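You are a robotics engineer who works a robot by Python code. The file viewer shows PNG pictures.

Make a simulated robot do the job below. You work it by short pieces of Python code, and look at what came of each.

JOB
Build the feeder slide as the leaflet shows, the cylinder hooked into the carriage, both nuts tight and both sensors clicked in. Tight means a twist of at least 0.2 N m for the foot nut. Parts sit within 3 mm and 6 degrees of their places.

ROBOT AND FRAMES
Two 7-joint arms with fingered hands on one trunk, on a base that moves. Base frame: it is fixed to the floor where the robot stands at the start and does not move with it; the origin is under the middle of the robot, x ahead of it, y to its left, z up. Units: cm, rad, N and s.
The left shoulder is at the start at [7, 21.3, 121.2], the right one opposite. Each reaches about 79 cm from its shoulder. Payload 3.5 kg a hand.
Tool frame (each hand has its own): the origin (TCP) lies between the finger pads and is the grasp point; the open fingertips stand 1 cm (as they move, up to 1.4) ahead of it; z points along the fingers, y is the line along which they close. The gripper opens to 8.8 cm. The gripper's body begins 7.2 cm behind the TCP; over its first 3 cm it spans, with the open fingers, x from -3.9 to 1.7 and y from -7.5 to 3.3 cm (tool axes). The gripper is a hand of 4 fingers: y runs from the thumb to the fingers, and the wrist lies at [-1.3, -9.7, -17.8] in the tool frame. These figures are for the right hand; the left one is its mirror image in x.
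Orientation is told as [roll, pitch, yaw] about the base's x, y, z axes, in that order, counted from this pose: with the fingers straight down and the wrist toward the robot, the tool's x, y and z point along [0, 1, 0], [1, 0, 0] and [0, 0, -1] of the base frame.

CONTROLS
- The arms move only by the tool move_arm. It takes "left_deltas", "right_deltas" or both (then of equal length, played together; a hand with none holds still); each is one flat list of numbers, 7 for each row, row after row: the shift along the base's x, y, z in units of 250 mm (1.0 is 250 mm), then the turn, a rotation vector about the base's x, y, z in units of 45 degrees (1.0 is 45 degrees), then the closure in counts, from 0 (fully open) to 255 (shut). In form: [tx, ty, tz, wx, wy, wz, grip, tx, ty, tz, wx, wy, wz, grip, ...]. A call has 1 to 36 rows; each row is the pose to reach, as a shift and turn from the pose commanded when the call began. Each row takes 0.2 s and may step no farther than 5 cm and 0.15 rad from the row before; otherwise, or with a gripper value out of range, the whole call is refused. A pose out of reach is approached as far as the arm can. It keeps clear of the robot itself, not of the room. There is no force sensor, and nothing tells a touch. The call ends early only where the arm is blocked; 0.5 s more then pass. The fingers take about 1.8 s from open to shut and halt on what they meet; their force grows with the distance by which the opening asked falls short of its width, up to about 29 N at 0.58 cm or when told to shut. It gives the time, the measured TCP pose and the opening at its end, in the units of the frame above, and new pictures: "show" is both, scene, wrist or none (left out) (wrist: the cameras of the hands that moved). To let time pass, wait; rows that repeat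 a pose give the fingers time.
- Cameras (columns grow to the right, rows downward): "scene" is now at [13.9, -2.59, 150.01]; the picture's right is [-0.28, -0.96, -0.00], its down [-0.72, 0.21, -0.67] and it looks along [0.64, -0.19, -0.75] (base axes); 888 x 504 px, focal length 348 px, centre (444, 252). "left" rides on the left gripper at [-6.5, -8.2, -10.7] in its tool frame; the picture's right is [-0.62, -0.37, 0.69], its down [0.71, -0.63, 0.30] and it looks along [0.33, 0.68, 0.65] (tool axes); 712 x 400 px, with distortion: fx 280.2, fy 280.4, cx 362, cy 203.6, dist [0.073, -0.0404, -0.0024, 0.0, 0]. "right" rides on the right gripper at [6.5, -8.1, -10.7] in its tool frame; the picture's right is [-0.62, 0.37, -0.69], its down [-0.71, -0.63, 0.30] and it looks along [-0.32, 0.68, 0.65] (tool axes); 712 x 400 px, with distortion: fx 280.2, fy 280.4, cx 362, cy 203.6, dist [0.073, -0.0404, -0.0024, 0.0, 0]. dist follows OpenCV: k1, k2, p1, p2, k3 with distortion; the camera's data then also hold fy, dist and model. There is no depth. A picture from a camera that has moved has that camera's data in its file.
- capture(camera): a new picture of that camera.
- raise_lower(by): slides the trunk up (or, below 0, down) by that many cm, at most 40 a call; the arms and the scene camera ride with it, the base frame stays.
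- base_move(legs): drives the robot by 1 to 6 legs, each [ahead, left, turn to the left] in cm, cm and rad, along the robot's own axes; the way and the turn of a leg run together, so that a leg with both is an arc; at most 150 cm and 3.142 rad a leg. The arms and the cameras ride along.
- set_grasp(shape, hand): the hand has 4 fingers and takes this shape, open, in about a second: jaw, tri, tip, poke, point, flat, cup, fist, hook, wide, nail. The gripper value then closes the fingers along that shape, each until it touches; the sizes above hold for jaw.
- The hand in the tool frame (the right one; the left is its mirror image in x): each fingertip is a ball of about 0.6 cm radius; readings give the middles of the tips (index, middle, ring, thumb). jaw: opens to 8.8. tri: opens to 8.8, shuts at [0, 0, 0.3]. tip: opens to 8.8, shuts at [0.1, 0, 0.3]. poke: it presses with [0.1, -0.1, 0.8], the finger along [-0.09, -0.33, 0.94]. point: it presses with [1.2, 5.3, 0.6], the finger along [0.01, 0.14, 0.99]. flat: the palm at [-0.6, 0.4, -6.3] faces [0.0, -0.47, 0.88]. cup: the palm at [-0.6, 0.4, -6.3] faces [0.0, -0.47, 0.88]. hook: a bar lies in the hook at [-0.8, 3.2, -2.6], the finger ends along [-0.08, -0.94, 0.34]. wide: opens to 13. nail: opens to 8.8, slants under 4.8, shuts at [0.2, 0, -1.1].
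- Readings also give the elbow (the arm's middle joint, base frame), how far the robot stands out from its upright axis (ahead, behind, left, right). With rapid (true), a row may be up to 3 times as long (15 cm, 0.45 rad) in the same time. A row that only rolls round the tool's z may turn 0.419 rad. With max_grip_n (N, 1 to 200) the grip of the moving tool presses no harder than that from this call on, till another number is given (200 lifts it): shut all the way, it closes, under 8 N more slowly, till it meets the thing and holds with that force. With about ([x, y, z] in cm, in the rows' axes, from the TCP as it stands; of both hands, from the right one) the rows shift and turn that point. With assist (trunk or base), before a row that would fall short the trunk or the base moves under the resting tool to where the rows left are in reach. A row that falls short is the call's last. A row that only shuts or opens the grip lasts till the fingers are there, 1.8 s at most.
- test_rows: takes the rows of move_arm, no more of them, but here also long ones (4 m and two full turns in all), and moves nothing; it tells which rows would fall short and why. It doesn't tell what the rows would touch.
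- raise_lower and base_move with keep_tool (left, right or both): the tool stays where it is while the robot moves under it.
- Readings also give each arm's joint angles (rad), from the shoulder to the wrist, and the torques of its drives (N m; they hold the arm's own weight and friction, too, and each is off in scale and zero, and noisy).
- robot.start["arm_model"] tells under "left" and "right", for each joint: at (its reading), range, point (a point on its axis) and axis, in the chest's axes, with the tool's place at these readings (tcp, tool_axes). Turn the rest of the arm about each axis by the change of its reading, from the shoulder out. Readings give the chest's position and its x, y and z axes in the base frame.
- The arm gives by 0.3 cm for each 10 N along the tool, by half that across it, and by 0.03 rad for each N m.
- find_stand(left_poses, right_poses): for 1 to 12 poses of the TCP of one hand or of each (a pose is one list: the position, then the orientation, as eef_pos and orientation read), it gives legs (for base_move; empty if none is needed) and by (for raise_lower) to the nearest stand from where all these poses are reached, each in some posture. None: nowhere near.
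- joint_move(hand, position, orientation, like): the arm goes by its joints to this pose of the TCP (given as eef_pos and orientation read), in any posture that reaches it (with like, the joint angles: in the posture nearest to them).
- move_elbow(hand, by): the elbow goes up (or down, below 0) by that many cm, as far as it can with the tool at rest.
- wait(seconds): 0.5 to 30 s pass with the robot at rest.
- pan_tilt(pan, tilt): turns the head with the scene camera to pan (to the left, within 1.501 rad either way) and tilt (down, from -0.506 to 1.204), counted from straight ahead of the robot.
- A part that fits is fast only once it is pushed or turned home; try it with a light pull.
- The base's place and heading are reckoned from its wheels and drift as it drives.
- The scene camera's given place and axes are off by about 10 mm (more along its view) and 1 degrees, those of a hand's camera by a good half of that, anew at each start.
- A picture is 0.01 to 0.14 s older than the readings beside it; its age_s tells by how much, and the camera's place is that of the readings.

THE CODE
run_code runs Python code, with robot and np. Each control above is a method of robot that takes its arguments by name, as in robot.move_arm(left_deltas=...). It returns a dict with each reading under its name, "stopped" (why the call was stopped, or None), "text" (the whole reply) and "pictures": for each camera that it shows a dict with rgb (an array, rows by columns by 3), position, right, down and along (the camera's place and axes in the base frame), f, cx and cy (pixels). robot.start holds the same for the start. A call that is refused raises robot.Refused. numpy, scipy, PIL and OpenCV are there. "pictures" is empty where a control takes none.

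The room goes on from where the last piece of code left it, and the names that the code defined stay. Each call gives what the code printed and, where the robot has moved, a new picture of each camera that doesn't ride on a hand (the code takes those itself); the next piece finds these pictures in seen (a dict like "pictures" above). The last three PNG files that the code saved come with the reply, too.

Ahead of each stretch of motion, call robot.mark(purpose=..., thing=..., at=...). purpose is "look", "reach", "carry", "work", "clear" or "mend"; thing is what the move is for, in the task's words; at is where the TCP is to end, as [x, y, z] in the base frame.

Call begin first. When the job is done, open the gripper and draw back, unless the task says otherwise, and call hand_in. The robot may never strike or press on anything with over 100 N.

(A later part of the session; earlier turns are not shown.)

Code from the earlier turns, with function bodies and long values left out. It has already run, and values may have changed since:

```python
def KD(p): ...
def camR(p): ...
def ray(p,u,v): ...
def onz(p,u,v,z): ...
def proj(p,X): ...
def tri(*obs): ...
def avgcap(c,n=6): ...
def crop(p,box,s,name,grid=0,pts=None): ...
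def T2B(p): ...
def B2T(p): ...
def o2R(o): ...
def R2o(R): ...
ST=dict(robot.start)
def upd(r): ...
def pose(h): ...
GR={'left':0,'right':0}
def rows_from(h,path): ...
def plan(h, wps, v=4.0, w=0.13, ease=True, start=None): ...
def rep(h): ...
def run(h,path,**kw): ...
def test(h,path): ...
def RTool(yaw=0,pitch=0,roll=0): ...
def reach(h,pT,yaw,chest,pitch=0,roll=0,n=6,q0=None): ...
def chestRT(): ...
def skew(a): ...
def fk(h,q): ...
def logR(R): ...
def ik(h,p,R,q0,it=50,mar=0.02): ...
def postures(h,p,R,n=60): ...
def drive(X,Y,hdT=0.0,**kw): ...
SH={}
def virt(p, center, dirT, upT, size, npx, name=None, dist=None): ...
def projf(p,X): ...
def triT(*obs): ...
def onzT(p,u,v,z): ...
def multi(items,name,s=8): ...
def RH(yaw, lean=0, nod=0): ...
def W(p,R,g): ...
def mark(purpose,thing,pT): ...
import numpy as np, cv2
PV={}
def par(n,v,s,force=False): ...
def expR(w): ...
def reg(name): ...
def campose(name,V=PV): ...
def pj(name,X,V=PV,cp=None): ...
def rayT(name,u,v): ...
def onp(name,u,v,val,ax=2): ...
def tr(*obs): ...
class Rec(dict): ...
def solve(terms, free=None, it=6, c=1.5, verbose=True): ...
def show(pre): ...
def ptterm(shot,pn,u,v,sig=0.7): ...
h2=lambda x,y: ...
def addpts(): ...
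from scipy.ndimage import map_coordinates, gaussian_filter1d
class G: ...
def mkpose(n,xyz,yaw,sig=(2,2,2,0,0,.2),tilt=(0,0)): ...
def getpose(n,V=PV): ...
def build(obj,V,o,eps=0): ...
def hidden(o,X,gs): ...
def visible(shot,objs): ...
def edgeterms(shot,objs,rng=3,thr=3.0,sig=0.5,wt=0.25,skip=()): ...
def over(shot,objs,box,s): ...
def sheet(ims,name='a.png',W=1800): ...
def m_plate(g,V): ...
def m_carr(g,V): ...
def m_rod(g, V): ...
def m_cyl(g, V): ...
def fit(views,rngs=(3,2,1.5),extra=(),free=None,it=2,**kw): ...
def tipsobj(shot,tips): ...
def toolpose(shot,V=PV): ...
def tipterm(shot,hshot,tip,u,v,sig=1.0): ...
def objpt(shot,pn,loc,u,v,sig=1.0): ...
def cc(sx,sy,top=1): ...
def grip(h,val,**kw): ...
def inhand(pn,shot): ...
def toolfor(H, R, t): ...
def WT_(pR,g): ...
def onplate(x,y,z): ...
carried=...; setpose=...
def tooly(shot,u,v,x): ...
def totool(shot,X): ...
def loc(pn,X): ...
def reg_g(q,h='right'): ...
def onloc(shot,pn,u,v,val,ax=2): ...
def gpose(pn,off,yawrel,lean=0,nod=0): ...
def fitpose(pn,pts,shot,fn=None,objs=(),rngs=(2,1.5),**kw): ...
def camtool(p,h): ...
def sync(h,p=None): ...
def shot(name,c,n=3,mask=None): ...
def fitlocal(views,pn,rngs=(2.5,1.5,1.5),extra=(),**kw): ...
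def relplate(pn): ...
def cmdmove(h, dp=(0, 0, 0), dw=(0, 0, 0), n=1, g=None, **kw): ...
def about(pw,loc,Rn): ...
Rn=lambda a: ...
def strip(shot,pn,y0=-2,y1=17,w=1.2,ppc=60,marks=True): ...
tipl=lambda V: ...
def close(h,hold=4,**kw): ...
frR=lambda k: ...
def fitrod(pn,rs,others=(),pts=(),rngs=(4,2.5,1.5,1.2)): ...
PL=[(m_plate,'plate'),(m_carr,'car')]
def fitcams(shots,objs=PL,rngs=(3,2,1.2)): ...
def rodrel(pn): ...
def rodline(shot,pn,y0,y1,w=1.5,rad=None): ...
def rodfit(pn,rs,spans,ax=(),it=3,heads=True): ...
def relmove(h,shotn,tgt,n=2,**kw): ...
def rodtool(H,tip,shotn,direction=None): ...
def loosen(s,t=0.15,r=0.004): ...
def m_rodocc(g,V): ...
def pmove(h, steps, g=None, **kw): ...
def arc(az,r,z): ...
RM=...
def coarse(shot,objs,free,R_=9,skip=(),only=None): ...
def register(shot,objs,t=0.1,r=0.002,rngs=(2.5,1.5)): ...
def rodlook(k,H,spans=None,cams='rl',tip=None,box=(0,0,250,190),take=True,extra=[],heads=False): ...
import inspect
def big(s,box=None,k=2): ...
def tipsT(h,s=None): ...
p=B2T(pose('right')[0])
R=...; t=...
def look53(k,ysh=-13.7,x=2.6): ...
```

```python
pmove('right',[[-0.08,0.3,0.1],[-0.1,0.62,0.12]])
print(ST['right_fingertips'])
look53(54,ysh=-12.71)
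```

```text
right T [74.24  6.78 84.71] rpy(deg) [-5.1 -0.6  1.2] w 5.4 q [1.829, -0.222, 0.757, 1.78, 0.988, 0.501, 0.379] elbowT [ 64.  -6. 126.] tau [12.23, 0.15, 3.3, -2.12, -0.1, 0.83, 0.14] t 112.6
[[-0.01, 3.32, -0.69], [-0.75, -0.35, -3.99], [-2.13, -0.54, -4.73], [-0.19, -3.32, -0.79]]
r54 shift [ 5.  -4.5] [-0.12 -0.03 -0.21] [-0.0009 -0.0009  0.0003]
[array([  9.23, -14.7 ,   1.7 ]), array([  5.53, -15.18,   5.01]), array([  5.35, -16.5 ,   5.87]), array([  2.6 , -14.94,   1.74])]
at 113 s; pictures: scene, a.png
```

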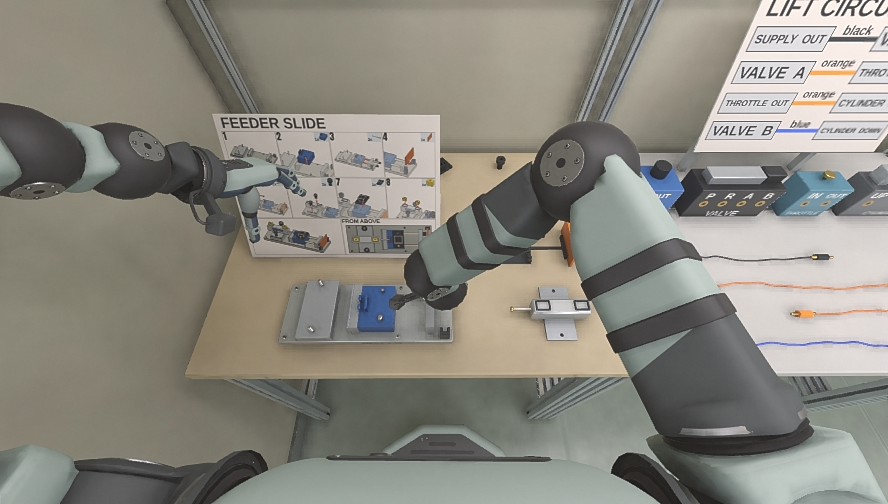

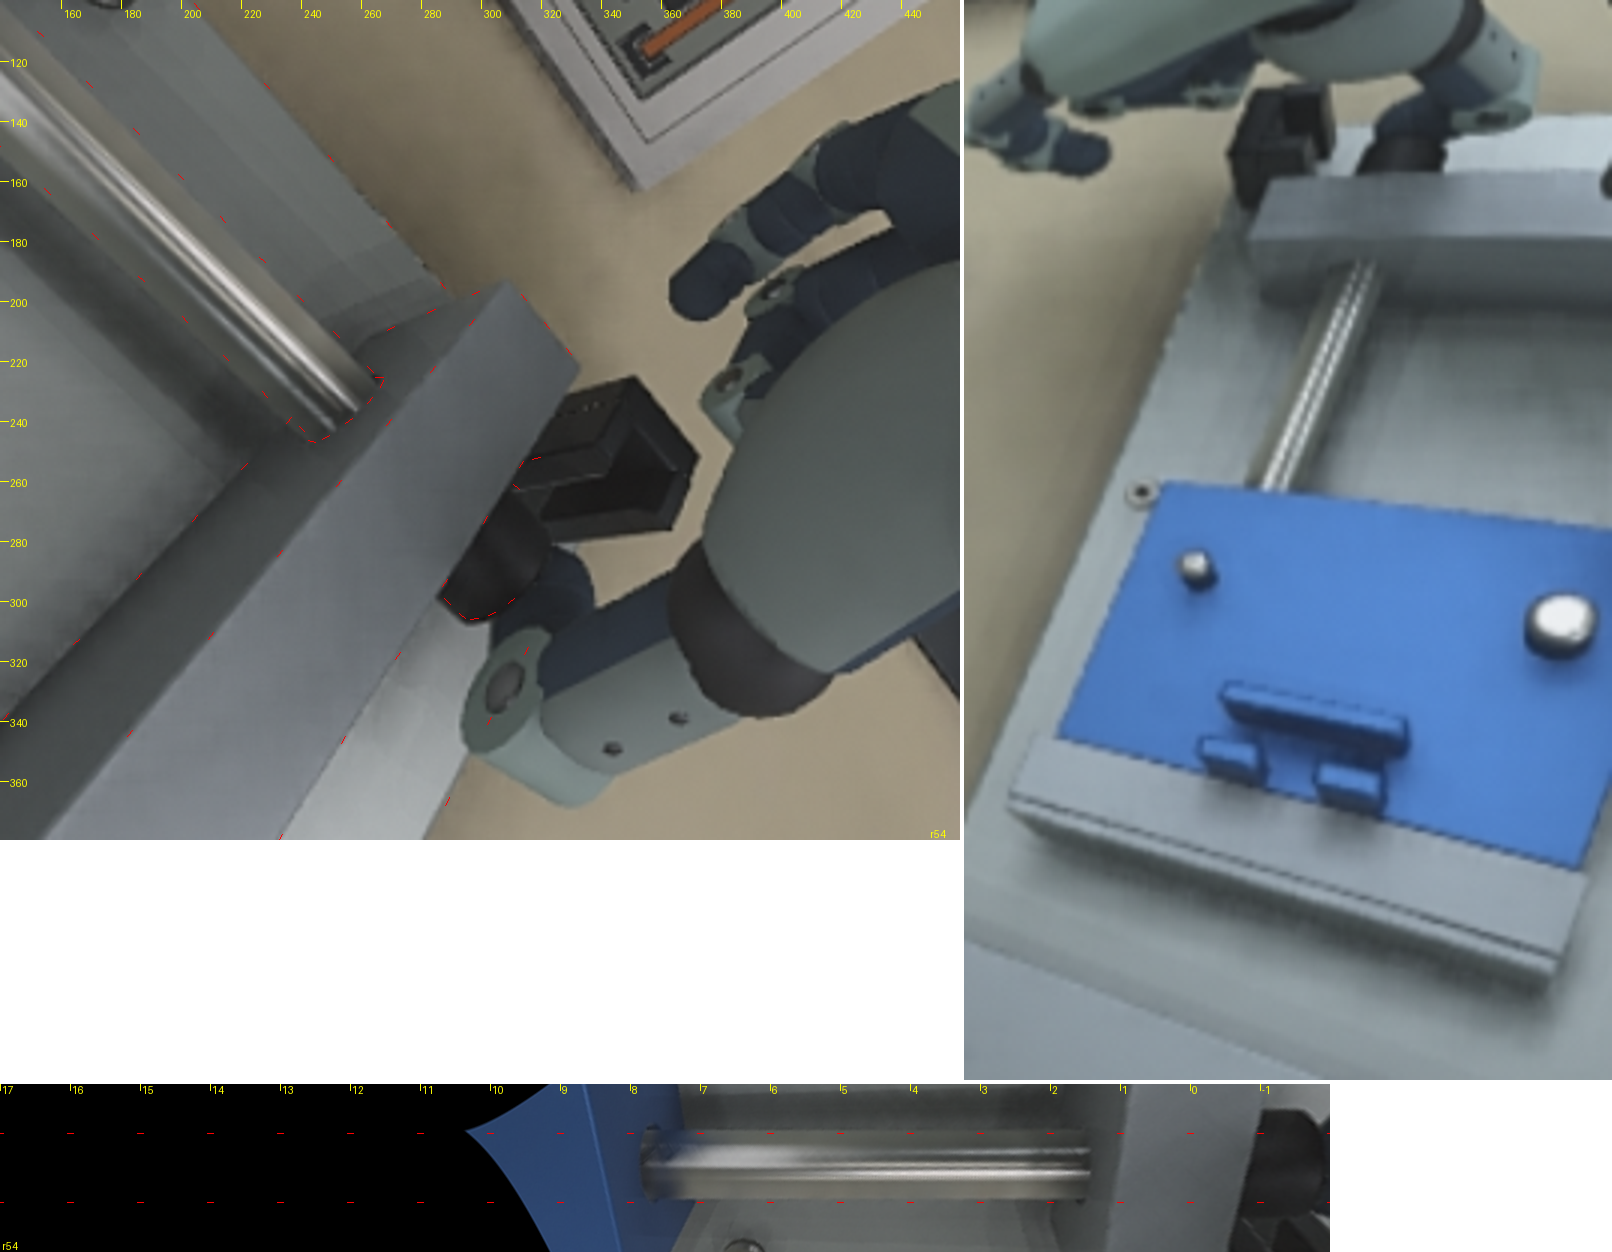

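```python
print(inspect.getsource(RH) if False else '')
def run2(pl,pr,**kw):
    n=max(len(pl),len(pr)); pl=pl+[pl[-1]]*(n-len(pl)); pr=pr+[pr[-1]]*(n-len(pr))
    for i in range(0,n,36):
        r=upd(robot.move_arm(left_deltas=rows_from('left',pl[i:i+36]),right_deltas=rows_from('right',pr[i:i+36]),**kw)); GR['left']=pl[i:i+36][-1][2]; GR['right']=pr[i:i+36][-1][2]
        if r['stopped']: print('STOPPED',r['stopped']); break
    rep('left'); rep('right'); return r
p,R=pose('right'); pT=B2T(p)
Rg=RH(0.6,0,0)
pr=plan('right',[W(pT+[0,-1.0,0.6],R,100),W(pT+[1,-3.5,4.0],R,120),W([83,-7.8,88.5],Rg,185),W([86.9,-8.6,86.3],Rg,196)],v=3.5)
pL,RL=pose('left'); pl=plan('left',[W(B2T(pL)+[-4.5,0,0],RL,GR['left'])],v=0.8)
print(len(pr),len(pl)); test('right',pr); test('left',pl)
mark('reach','second rod',[86.9,-8.6,83.0])
run2(pl,pr)
shot('r55','right',mask=RM); shot('l55','left',mask=SH['l25']['mask']); shot('s55','scene',mask=SH['s25']['mask'])
sheet([over('r55',[(m_rod,'rb0')],(0,0,712,400),2.4)]); big('l55',k=2.4).save('b.png')
```

```text
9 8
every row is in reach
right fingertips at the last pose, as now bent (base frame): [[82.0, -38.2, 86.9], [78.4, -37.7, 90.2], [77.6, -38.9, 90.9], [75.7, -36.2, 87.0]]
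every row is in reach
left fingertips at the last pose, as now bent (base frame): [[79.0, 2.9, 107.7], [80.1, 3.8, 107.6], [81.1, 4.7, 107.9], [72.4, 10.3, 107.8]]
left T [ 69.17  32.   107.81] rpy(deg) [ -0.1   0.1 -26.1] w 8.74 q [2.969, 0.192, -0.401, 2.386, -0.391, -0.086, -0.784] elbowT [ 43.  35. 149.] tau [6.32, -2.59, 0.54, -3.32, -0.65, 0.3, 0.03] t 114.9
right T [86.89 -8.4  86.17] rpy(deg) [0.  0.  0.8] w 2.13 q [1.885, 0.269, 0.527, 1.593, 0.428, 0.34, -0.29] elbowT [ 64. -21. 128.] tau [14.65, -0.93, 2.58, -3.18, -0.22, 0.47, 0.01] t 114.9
at 115 s; pictures: scene, a.png, b.png
```

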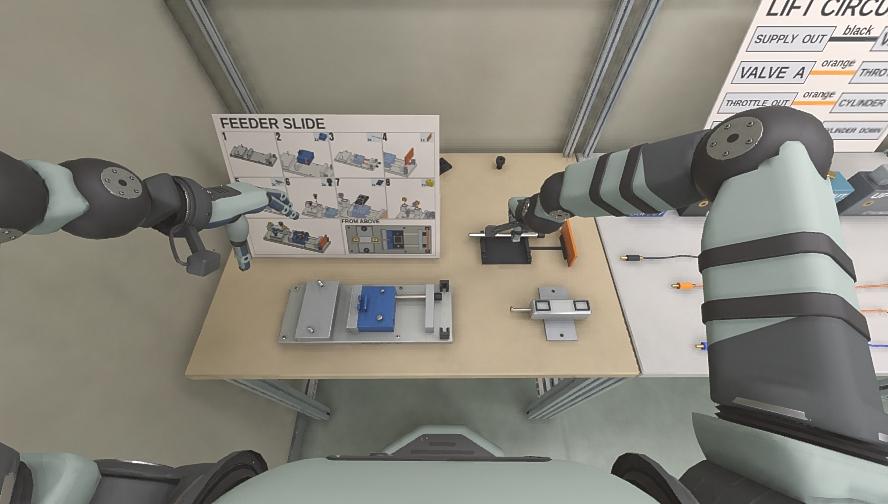

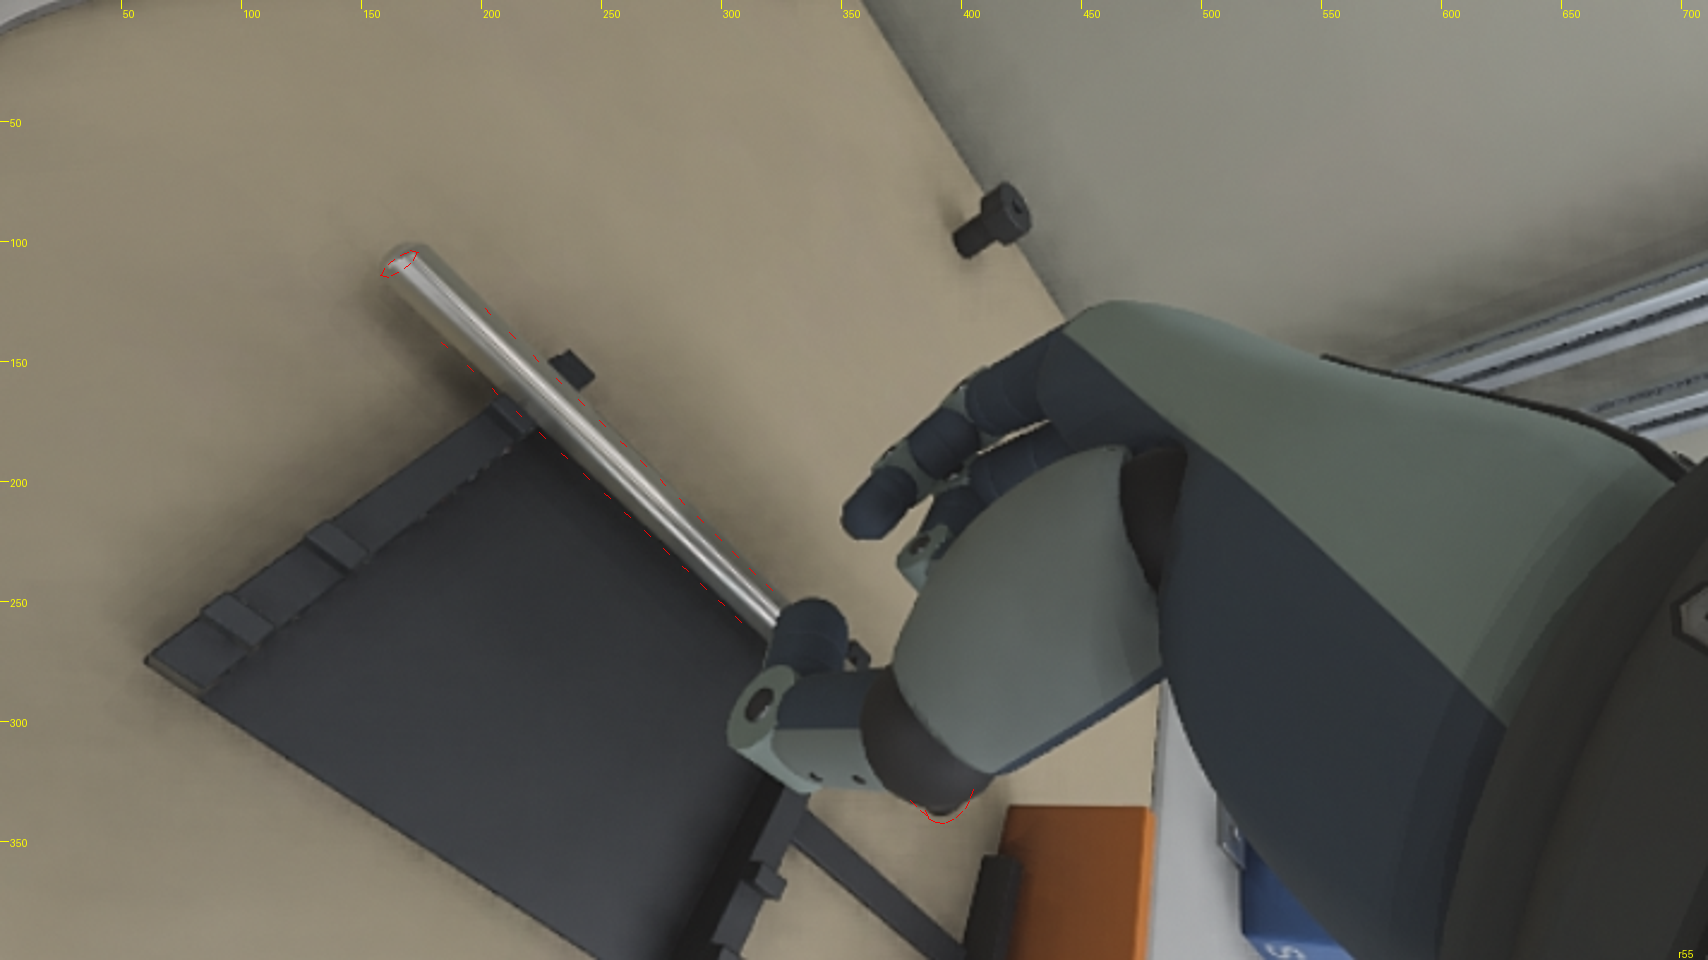

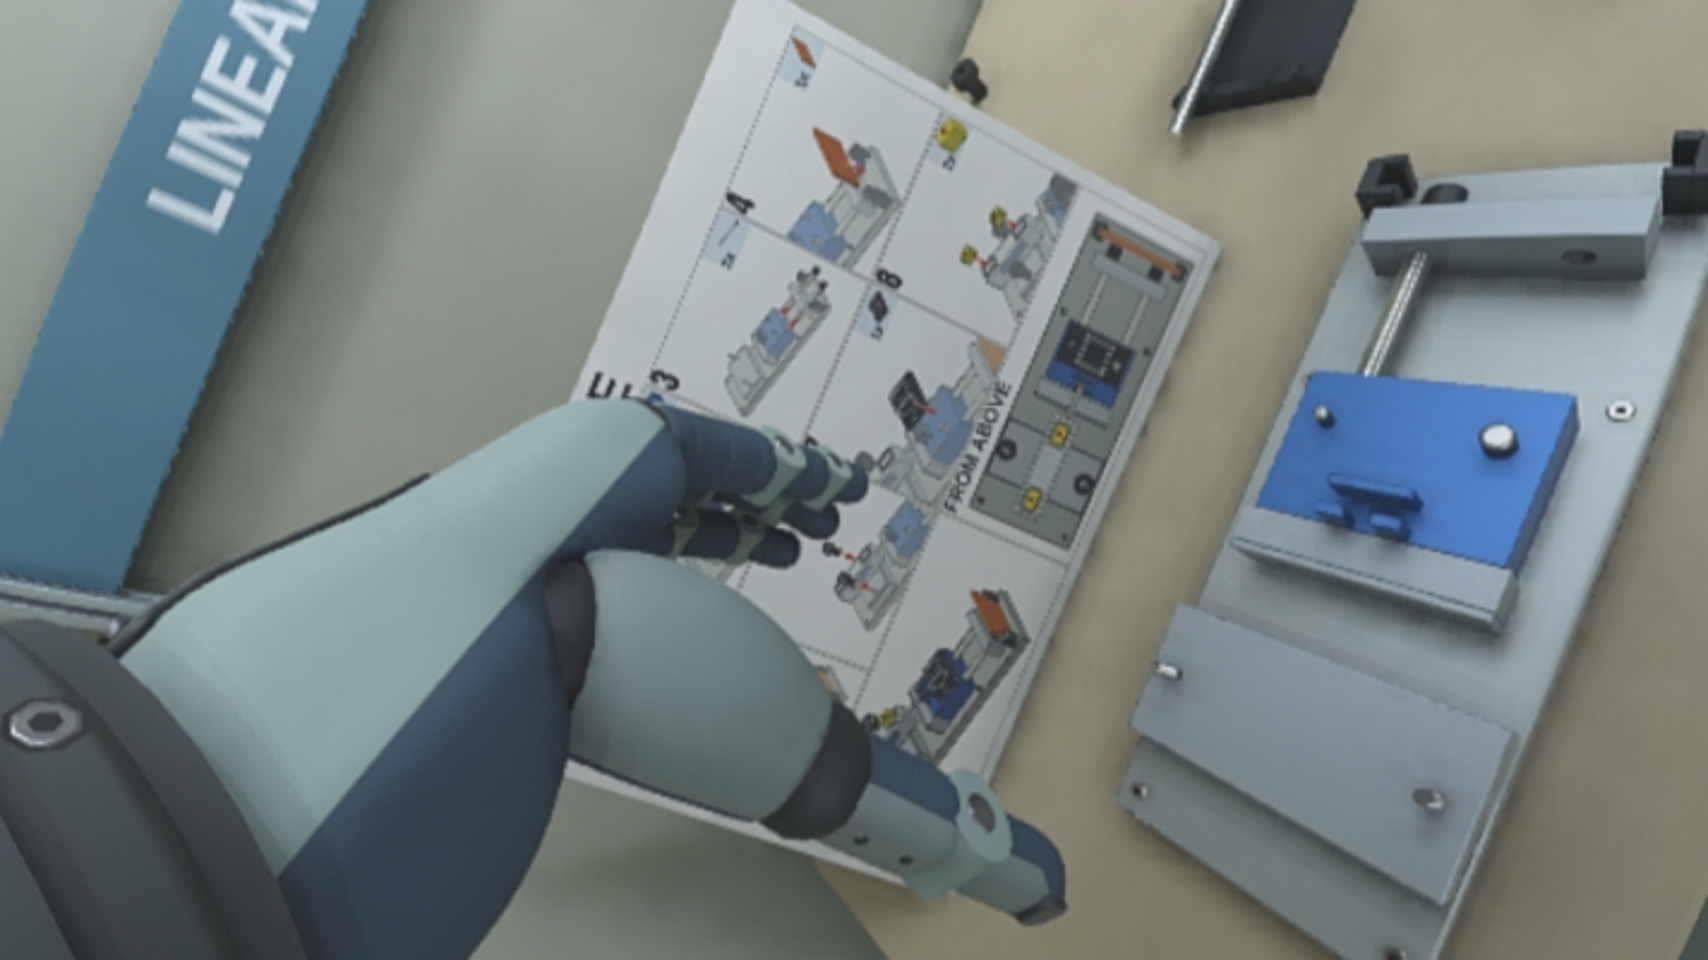

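```python
for s in ('l55','s55'): register(s,PL,t=.1)
R,t=getpose('rb0'); setpose('rb55',R,t,(.3,.3,.1,.004,0,.03))
H=rodfit('rb55','r55',{'r55':(6.5,15.0),'l55':(8,15.)},ax=[('r55',15.6,167.3,107.0)],heads=False)
sheet([over('r55',[(m_rod,'rb55')],(130,70,430,360),3),over('l55',[(m_rod,'rb55')],(460,0,560,80),7),over('s55',[(m_rod,'rb55')],(455,215,585,275),7),strip('r55','rb55',ppc=70)])
```

```text
l55 shift [0.  0.5] [-0.02 -0.04  0.02] [ 0.0004 -0.0013 -0.001 ]
s55 shift [0.  0.5] [ 0.01  0.01 -0.02] [ 0.0002 -0.     -0.0007]
{'r55': [-0.08, 0.1, 0.01, 0.01, 0.65], 'l55': [-0.1, -0.1, -0.1, -0.1, 0.0]} [array([0., 0.]), array([-0.2, -0.2]), array([1.1, 1.2])]
rb55.x=87.04(0.07) rb55.y=-14.55(0.05) rb55.z=84.05(0.10) rb55.rx=-0.0015(0.0040) rb55.ry=-0.0000(0.0000) rb55.a=0.0081(0.0037)
axis in tool [1.     0.0057 0.0012] shoulder [-6.17  0.08  2.25] tip [9.53 0.17 2.27]
shoulder [ 18.61 -36.23   0.52] tip [ 18.65 -20.53   0.49]
at 115 s; pictures: a.png
```

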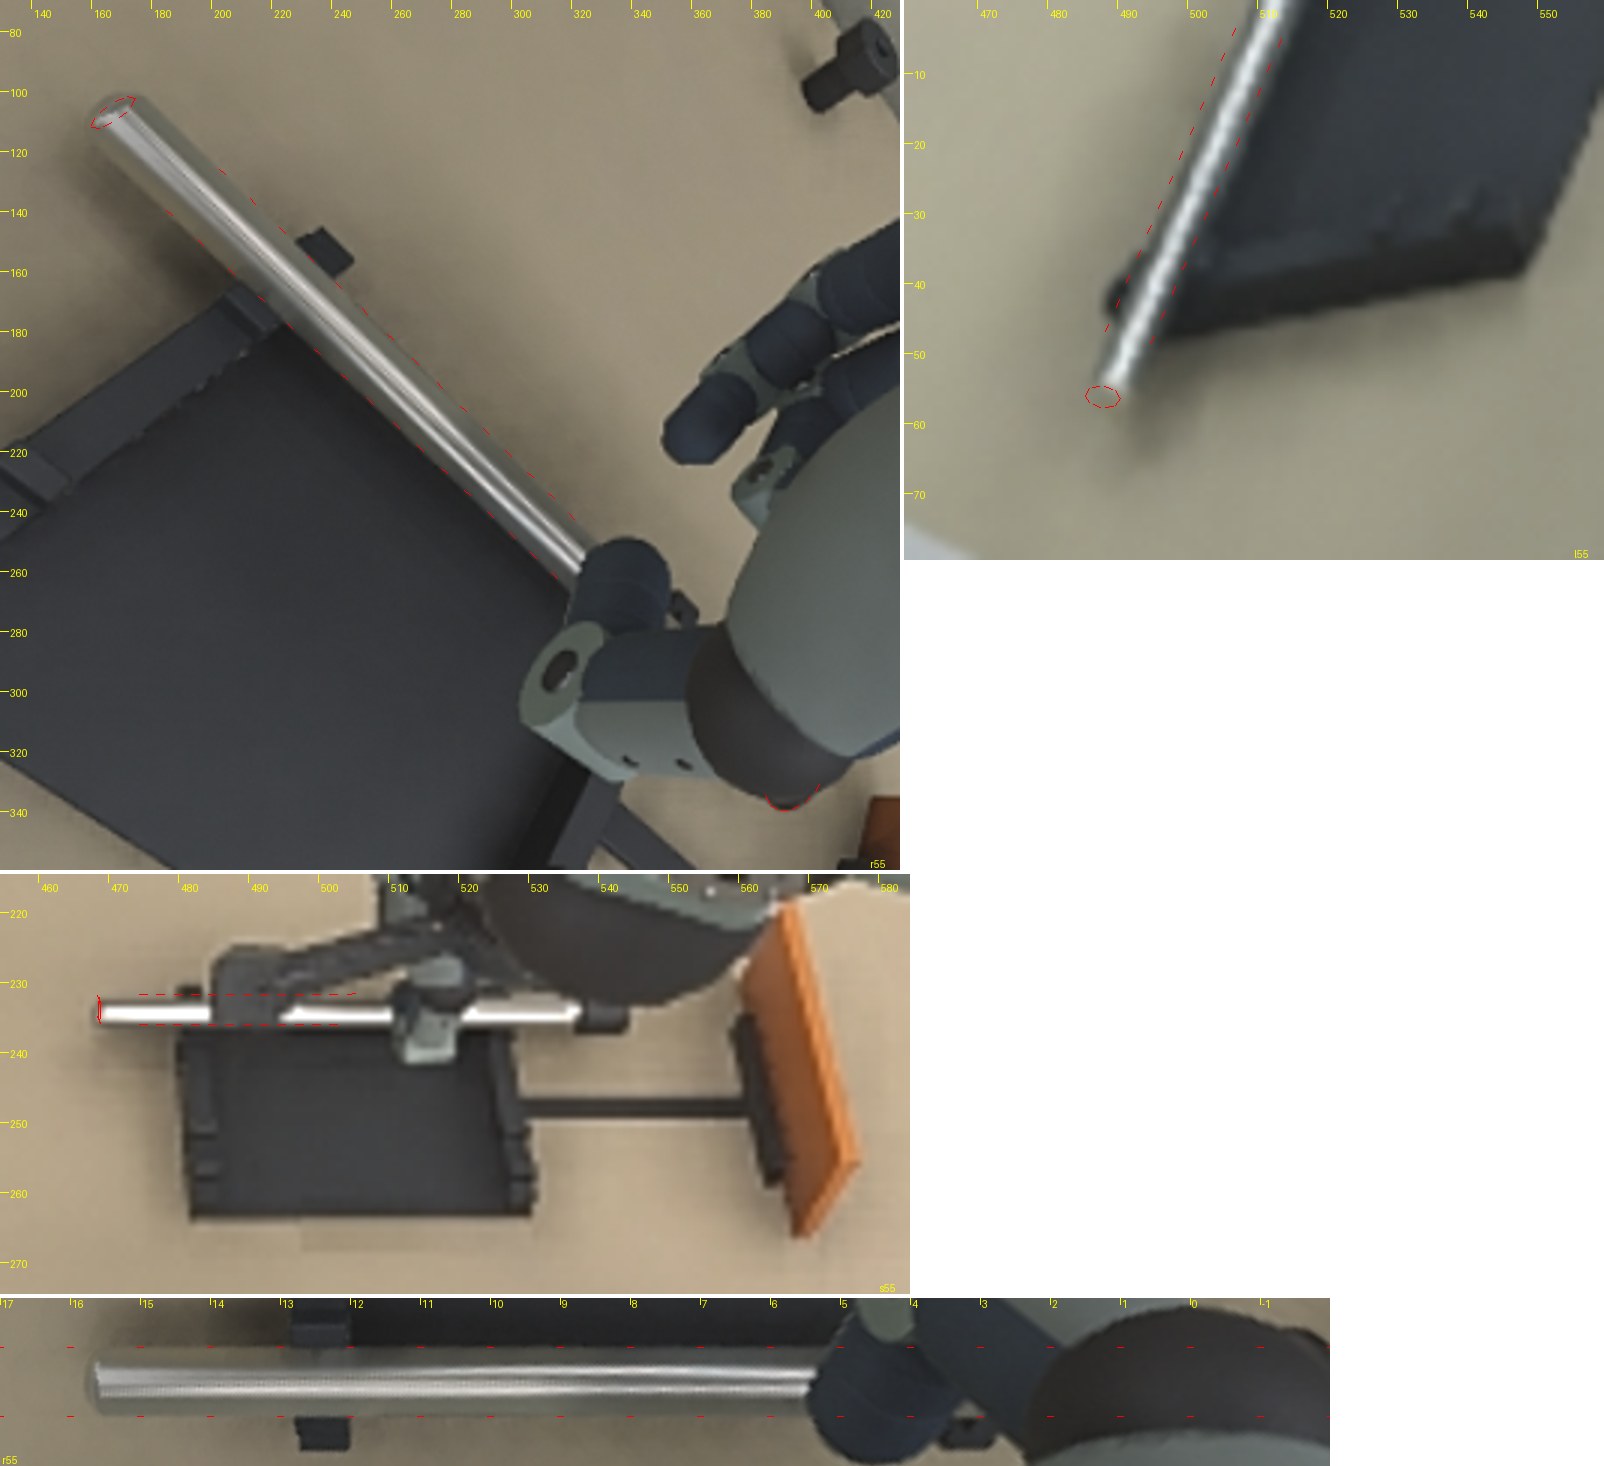

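```python
d=np.array([0.15,-0.12,-3.23])
pmove('right',[list(d*s)+[196] for s in (.2,.5,.8,.95,1)])
pmove('right',[[0,0,0,255]]*3,max_grip_n=5); print(ST['right_fingertips'])
mark('carry','second rod to the near bore',[65.7,-1.5,84.2])
pmove('right',[[0,0,0.4],[0,0,1.1],[0,0,1.9],[-0.2,0.1,2.8],[-0.8,0.3,3.6]]); print(ST['right_fingertips'])
shot('r56','right',mask=RM); shot('l56','left',mask=SH['l25']['mask']); shot('s56','scene',mask=SH['s25']['mask'])
Hb=(H[0],np.array([-6.05,-0.12,-1.05]))
carried('rb56',Hb,'r56',sig=(.5,.3,.5,.1,0,.05))
sheet([over('r56',[(m_rod,'rb56')],(130,20,460,380),2.6),over('l56',[(m_rod,'rb56')],(460,0,560,80),7),over('s56',[(m_rod,'rb56')],(455,215,585,275),7),strip('r56','rb56',ppc=70)])
```

```text
right T [86.85 -8.44 82.97] rpy(deg) [-0.  -0.1  0.7] w 2.14 q [1.794, 0.246, 0.508, 1.522, 0.377, 0.365, -0.307] elbowT [ 64. -20. 125.] tau [15.35, -0.65, 2.53, -2.44, -0.21, 0.6, 0.06] t 116.2
right T [86.87 -8.55 82.93] rpy(deg) [-0.  -0.2  0.7] w 0.49 q [1.794, 0.246, 0.508, 1.522, 0.377, 0.365, -0.307] elbowT [ 64. -20. 125.] tau [14.31, -0.55, 2.68, -1.36, -0.07, -0.02, 0.0] t 117.9
[[0.32, 0.69, -0.96], [-0.69, -0.3, -4.37], [-2.15, -0.6, -5.0], [0.2, -1.1, -1.31]]
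right T [86.03 -8.27 86.59] rpy(deg) [ 0.1 -0.2  0.7] w 0.42 q [1.906, 0.271, 0.522, 1.635, 0.431, 0.36, -0.271] elbowT [ 64. -21. 129.] tau [15.54, -0.65, 2.79, -3.76, -0.12, 0.53, 0.07] t 119.4
[[0.33, 0.56, -1.0], [-0.73, -0.17, -4.81], [-2.07, -0.33, -5.37], [0.2, -1.1, -1.31]]
at 119 s; pictures: scene, a.png
```

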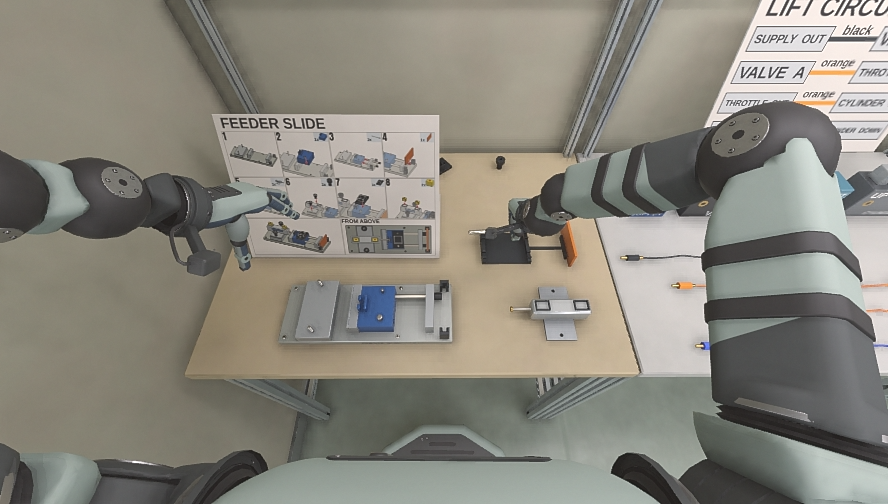

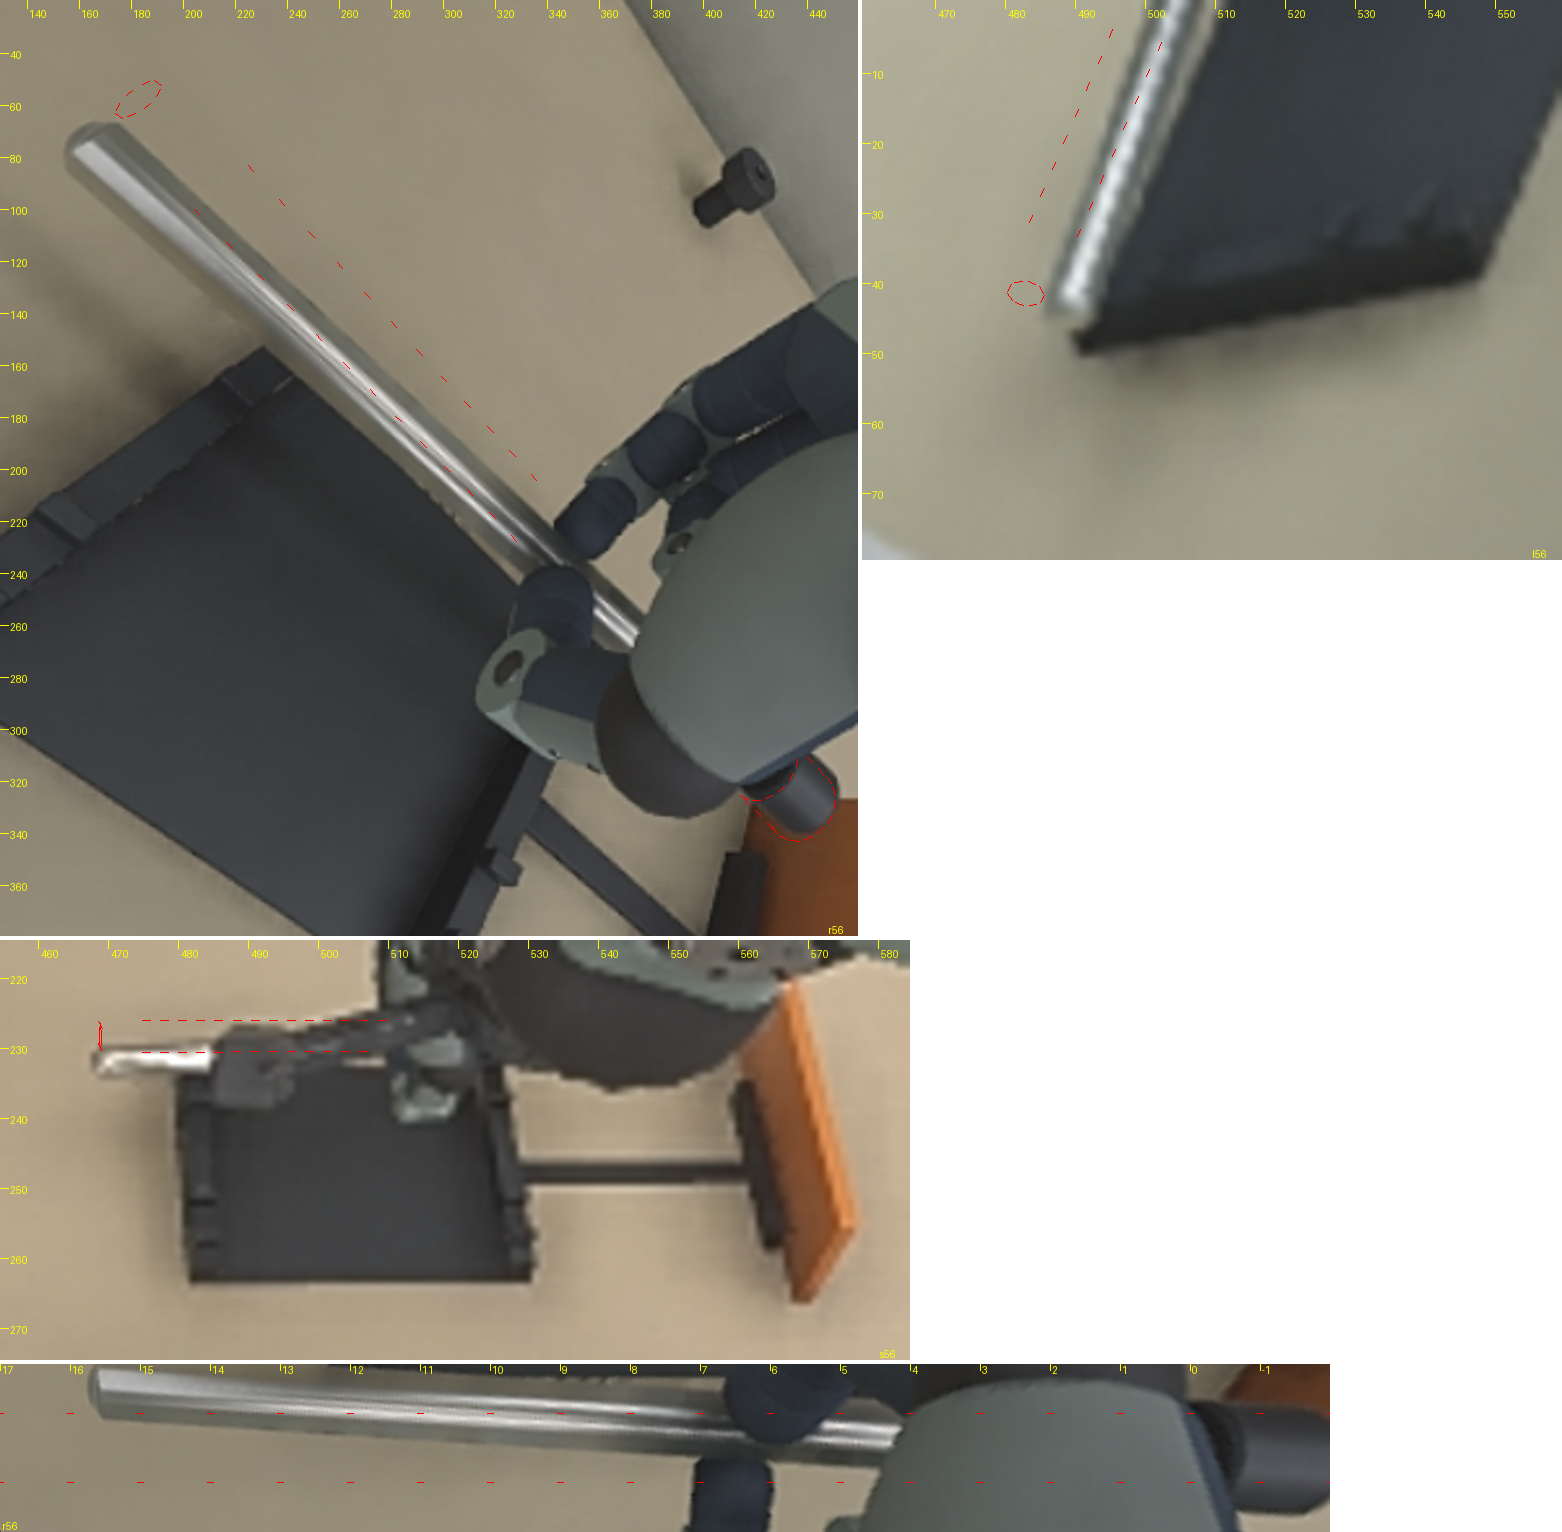

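```python
for s in ('l56','s56'): register(s,PL,t=.1)
carried('rb56',Hb,'r56',sig=(.5,.3,.5,.15,0,.15))
solve([objpt('r56','rb56',[0,15.6,0],165.5,74.5,1.),objpt('l56','rb56',[0,15.6,0],489.3,43.5,1.),objpt('r56','rb56',[0,-.72,0],435,322,2.)],free=lambda k:k.startswith('rb56.'),c=100,verbose=False)
Hb=rodfit('rb56','r56',{'r56':(7.5,15.0),'l56':(10,15.),'s56':(12,15.)},ax=[('r56',15.6,165.5,74.5)],heads=True)
sheet([over('r56',[(m_rod,'rb56')],(130,20,460,380),2.6),over('l56',[(m_rod,'rb56')],(460,0,560,80),7),over('s56',[(m_rod,'rb56')],(455,215,585,275),7),strip('r56','rb56',ppc=70)])
```

```text
l56 shift [ 0.5 -0.5] [-0.02  0.06  0.03] [ 0.0017 -0.0016 -0.0014]
s56 shift [0.  0.5] [-0.    0.   -0.01] [ 0.0002  0.0001 -0.0005]
{'r56': [-0.04, 0.08, 0.0, 0.01, 0.72], 'l56': [0.0, 0.0, -0.2, -0.2, 0.86], 's56': [-0.06, 0.18, -0.06, 0.18, 0.0]} [array([-1. ,  1.1]), array([ 0.2, -0.9]), array([4.9, 4.9]), array([ 0.5, -1.4])]
rb56.x=86.14(0.05) rb56.y=-14.46(0.09) rb56.z=87.56(0.06) rb56.rx=-0.0179(0.0180) rb56.ry=-0.0014(0.0000) rb56.a=0.0721(0.0136)
axis in tool [ 0.9981 -0.0591  0.0186] shoulder [-6.19  0.03 -0.99] tip [ 9.48 -0.9  -0.69]
shoulder [ 17.71 -36.13   4.03] tip [ 16.75 -20.46   3.75]
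at 119 s; pictures: a.png
```

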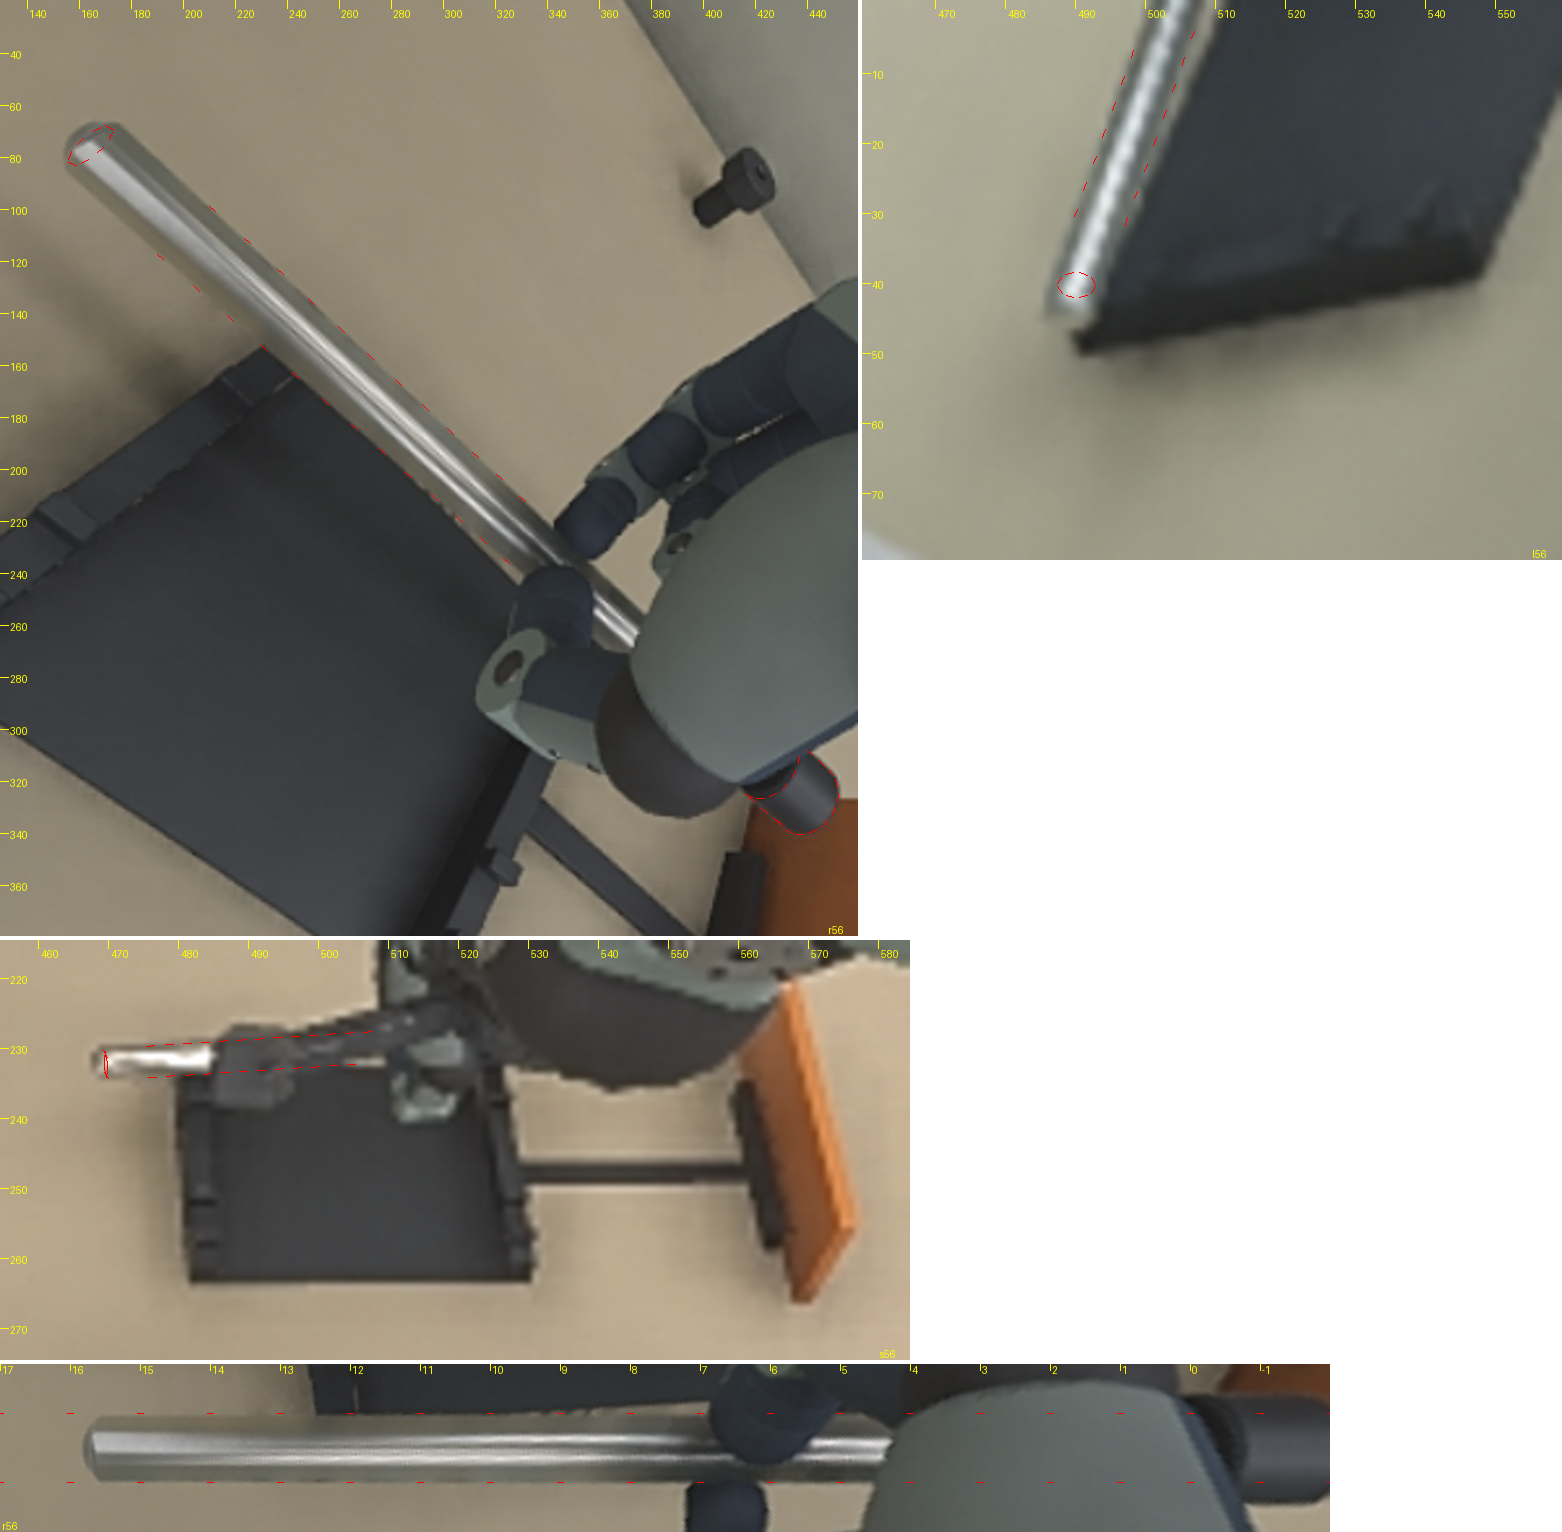

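```python
def rodedges(shot,pn,y0,y1,w=1.3,rr=.16):
    r=PV['R.r']; ppc=100
    R,t=getpose(pn); o,_=campose(shot); d=R[:,1]; wv=o-t; wv=wv-d*(wv@d); D=np.linalg.norm(wv); wv/=D; u=np.cross(d,wv)
    ys=np.arange(y0,y1,.03); xs=np.arange(-w,w,1/ppc)
    X=t+ys[None,:,None]*d+xs[:,None,None]*u
    uv=pj(shot,X.reshape(-1,3)).reshape(len(xs),len(ys),2).astype(np.float32)
    im=cv2.remap(SH[shot]['rgb'].astype(np.float32),uv[...,0],uv[...,1],cv2.INTER_CUBIC,borderMode=cv2.BORDER_REPLICATE)
    pxc=np.linalg.norm(uv[-1]-uv[0],axis=1).mean()/(2*w)
    im=gaussian_filter1d(im,8,axis=1)
    g=np.linalg.norm(gaussian_filter1d(im,max(1,.5*ppc/pxc),axis=0,order=1),axis=2)*ppc/pxc; g=g/(g+8)
    k=np.arange(0,len(ys),4); f=(ys[k]-y0)/(y1-y0); out=[]
    for sg in (-1,1):
        cs=sg*r+np.arange(-rr,rr,.004); A,B=np.meshgrid(cs,cs,indexing='ij'); C=A[...,None]*(1-f)+B[...,None]*f
        S=map_coordinates(g,[(C+w)*ppc,np.broadcast_to(k,C.shape)],order=1).mean(2); i,j=np.unravel_index(S.argmax(),S.shape); out.append((cs[i],cs[j],S.max()))
    out=np.array(out); rad=(out[1,:2]-out[0,:2])/2
    print(shot,'D',round(D,2),'centre',((out[1,:2]+out[0,:2])/2).round(3),'rad',rad.round(3),'score',out[:,2].round(2))
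    P=np.array([t+y*d+out[s,i]*u for s in (0,1) for i,y in enumerate((y0,y1))]); return pj(shot,P),out
rodedges('r55','rb55',7.5,15); rodedges('r47','ra47',7.2,10.2); rodedges('r47','ra47',12.6,15.3);rodedges('r48','ra48',2.2,10.2); rodedges('r44','ra44',7.5,15);rodedges('r54','ra54',2,7); rodedges('r56','rb56',7.5,15);
```

```text
r55 D 15.22 centre [ 0.002 -0.006] rad [0.503 0.495] score [0.77 0.55]
r47 D 11.97 centre [ 0.004 -0.004] rad [0.493 0.505] score [0.66 0.8 ]
r47 D 11.97 centre [-0.008 -0.04 ] rad [0.501 0.489] score [0.48 0.45]
r48 D 11.87 centre [ 0.02 -0.02] rad [0.501 0.497] score [0.64 0.66]
r44 D 11.91 centre [ 0.022 -0.024] rad [0.503 0.489] score [0.55 0.73]
r54 D 10.45 centre [-0.058 -0.058] rad [0.491 0.491] score [0.62 0.64]
r56 D 12.26 centre [-0.034  0.02 ] rad [0.531 0.457] score [0.7  0.79]
at 119 s; pictures: none, as the robot has not moved
```

```python
def rodedgeterm(shot,pn,y0,y1,sg=.5,r=0.497,**kw):
    uv,out=rodedges(shot,pn,y0,y1,**kw)
    P0=np.array([onp(shot,u,v,60.,2) for u,v in uv]); o0=campose(shot)[0]; dd=P0-o0; dd/=np.linalg.norm(dd,axis=1)[:,None]
    def f(V):
        R,t=getpose(pn,V); a=R[:,1]; n=np.cross(dd,a); n/=np.linalg.norm(n,axis=1)[:,None]
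        return (np.abs(n@(t-o0))-r)/(sg/23)
    f.tag=(shot,'redge'); return f
carried('rb56',Hb,'r56',sig=(.5,.3,.5,.15,0,.15))
for _ in range(3):
    T=[objpt('r56','rb56',[0,15.6,0],165.5,74.5,1.),objpt('l56','rb56',[0,15.6,0],489.3,42.7,.7),objpt('s56','rb56',[0,15.6,0],468.5,231.8,.7),rodedgeterm('r56','rb56',7.5,15)]+edgeterms('r56',[(m_rod,'rb56')],3,skip=('rod',),thr=6)
    solve(T,free=lambda k:k.startswith('rb56.'),c=6,verbose=False)
print([f(PV).round(1) for f in T[:4]]); show('rb56.')
Hb=inhand('rb56','r56'); print(Hb[0][:,1].round(4),Hb[1].round(2),(Hb[1]+15.7*Hb[0][:,1]).round(2))
sheet([over('r56',[(m_rod,'rb56')],(130,20,460,380),2.6),over('l56',[(m_rod,'rb56')],(460,0,560,80),7),over('s56',[(m_rod,'rb56')],(455,215,585,275),7),strip('r56','rb56',ppc=70)])
```

```text
r56 D 12.26 centre [-0.034  0.02 ] rad [0.531 0.457] score [0.7  0.79]
r56 D 12.49 centre [-0.034  0.008] rad [0.535 0.469] score [0.71 0.79]
r56 D 12.48 centre [-0.036  0.006] rad [0.533 0.471] score [0.71 0.79]
[array([-0.7,  0.8]), array([-0.1, -0.1]), array([0.7, 0.6]), array([ 3.2, -1.6,  0. , -0.9])]
rb56.x=86.07(0.03) rb56.y=-14.35(0.03) rb56.z=87.63(0.03) rb56.rx=-0.0393(0.0059) rb56.ry=-0.0014(0.0000) rb56.a=0.0543(0.0045)
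[ 0.9983 -0.0415  0.0402] [-6.08 -0.04 -1.05] [ 9.6  -0.69 -0.42]
at 119 s; pictures: a.png
```

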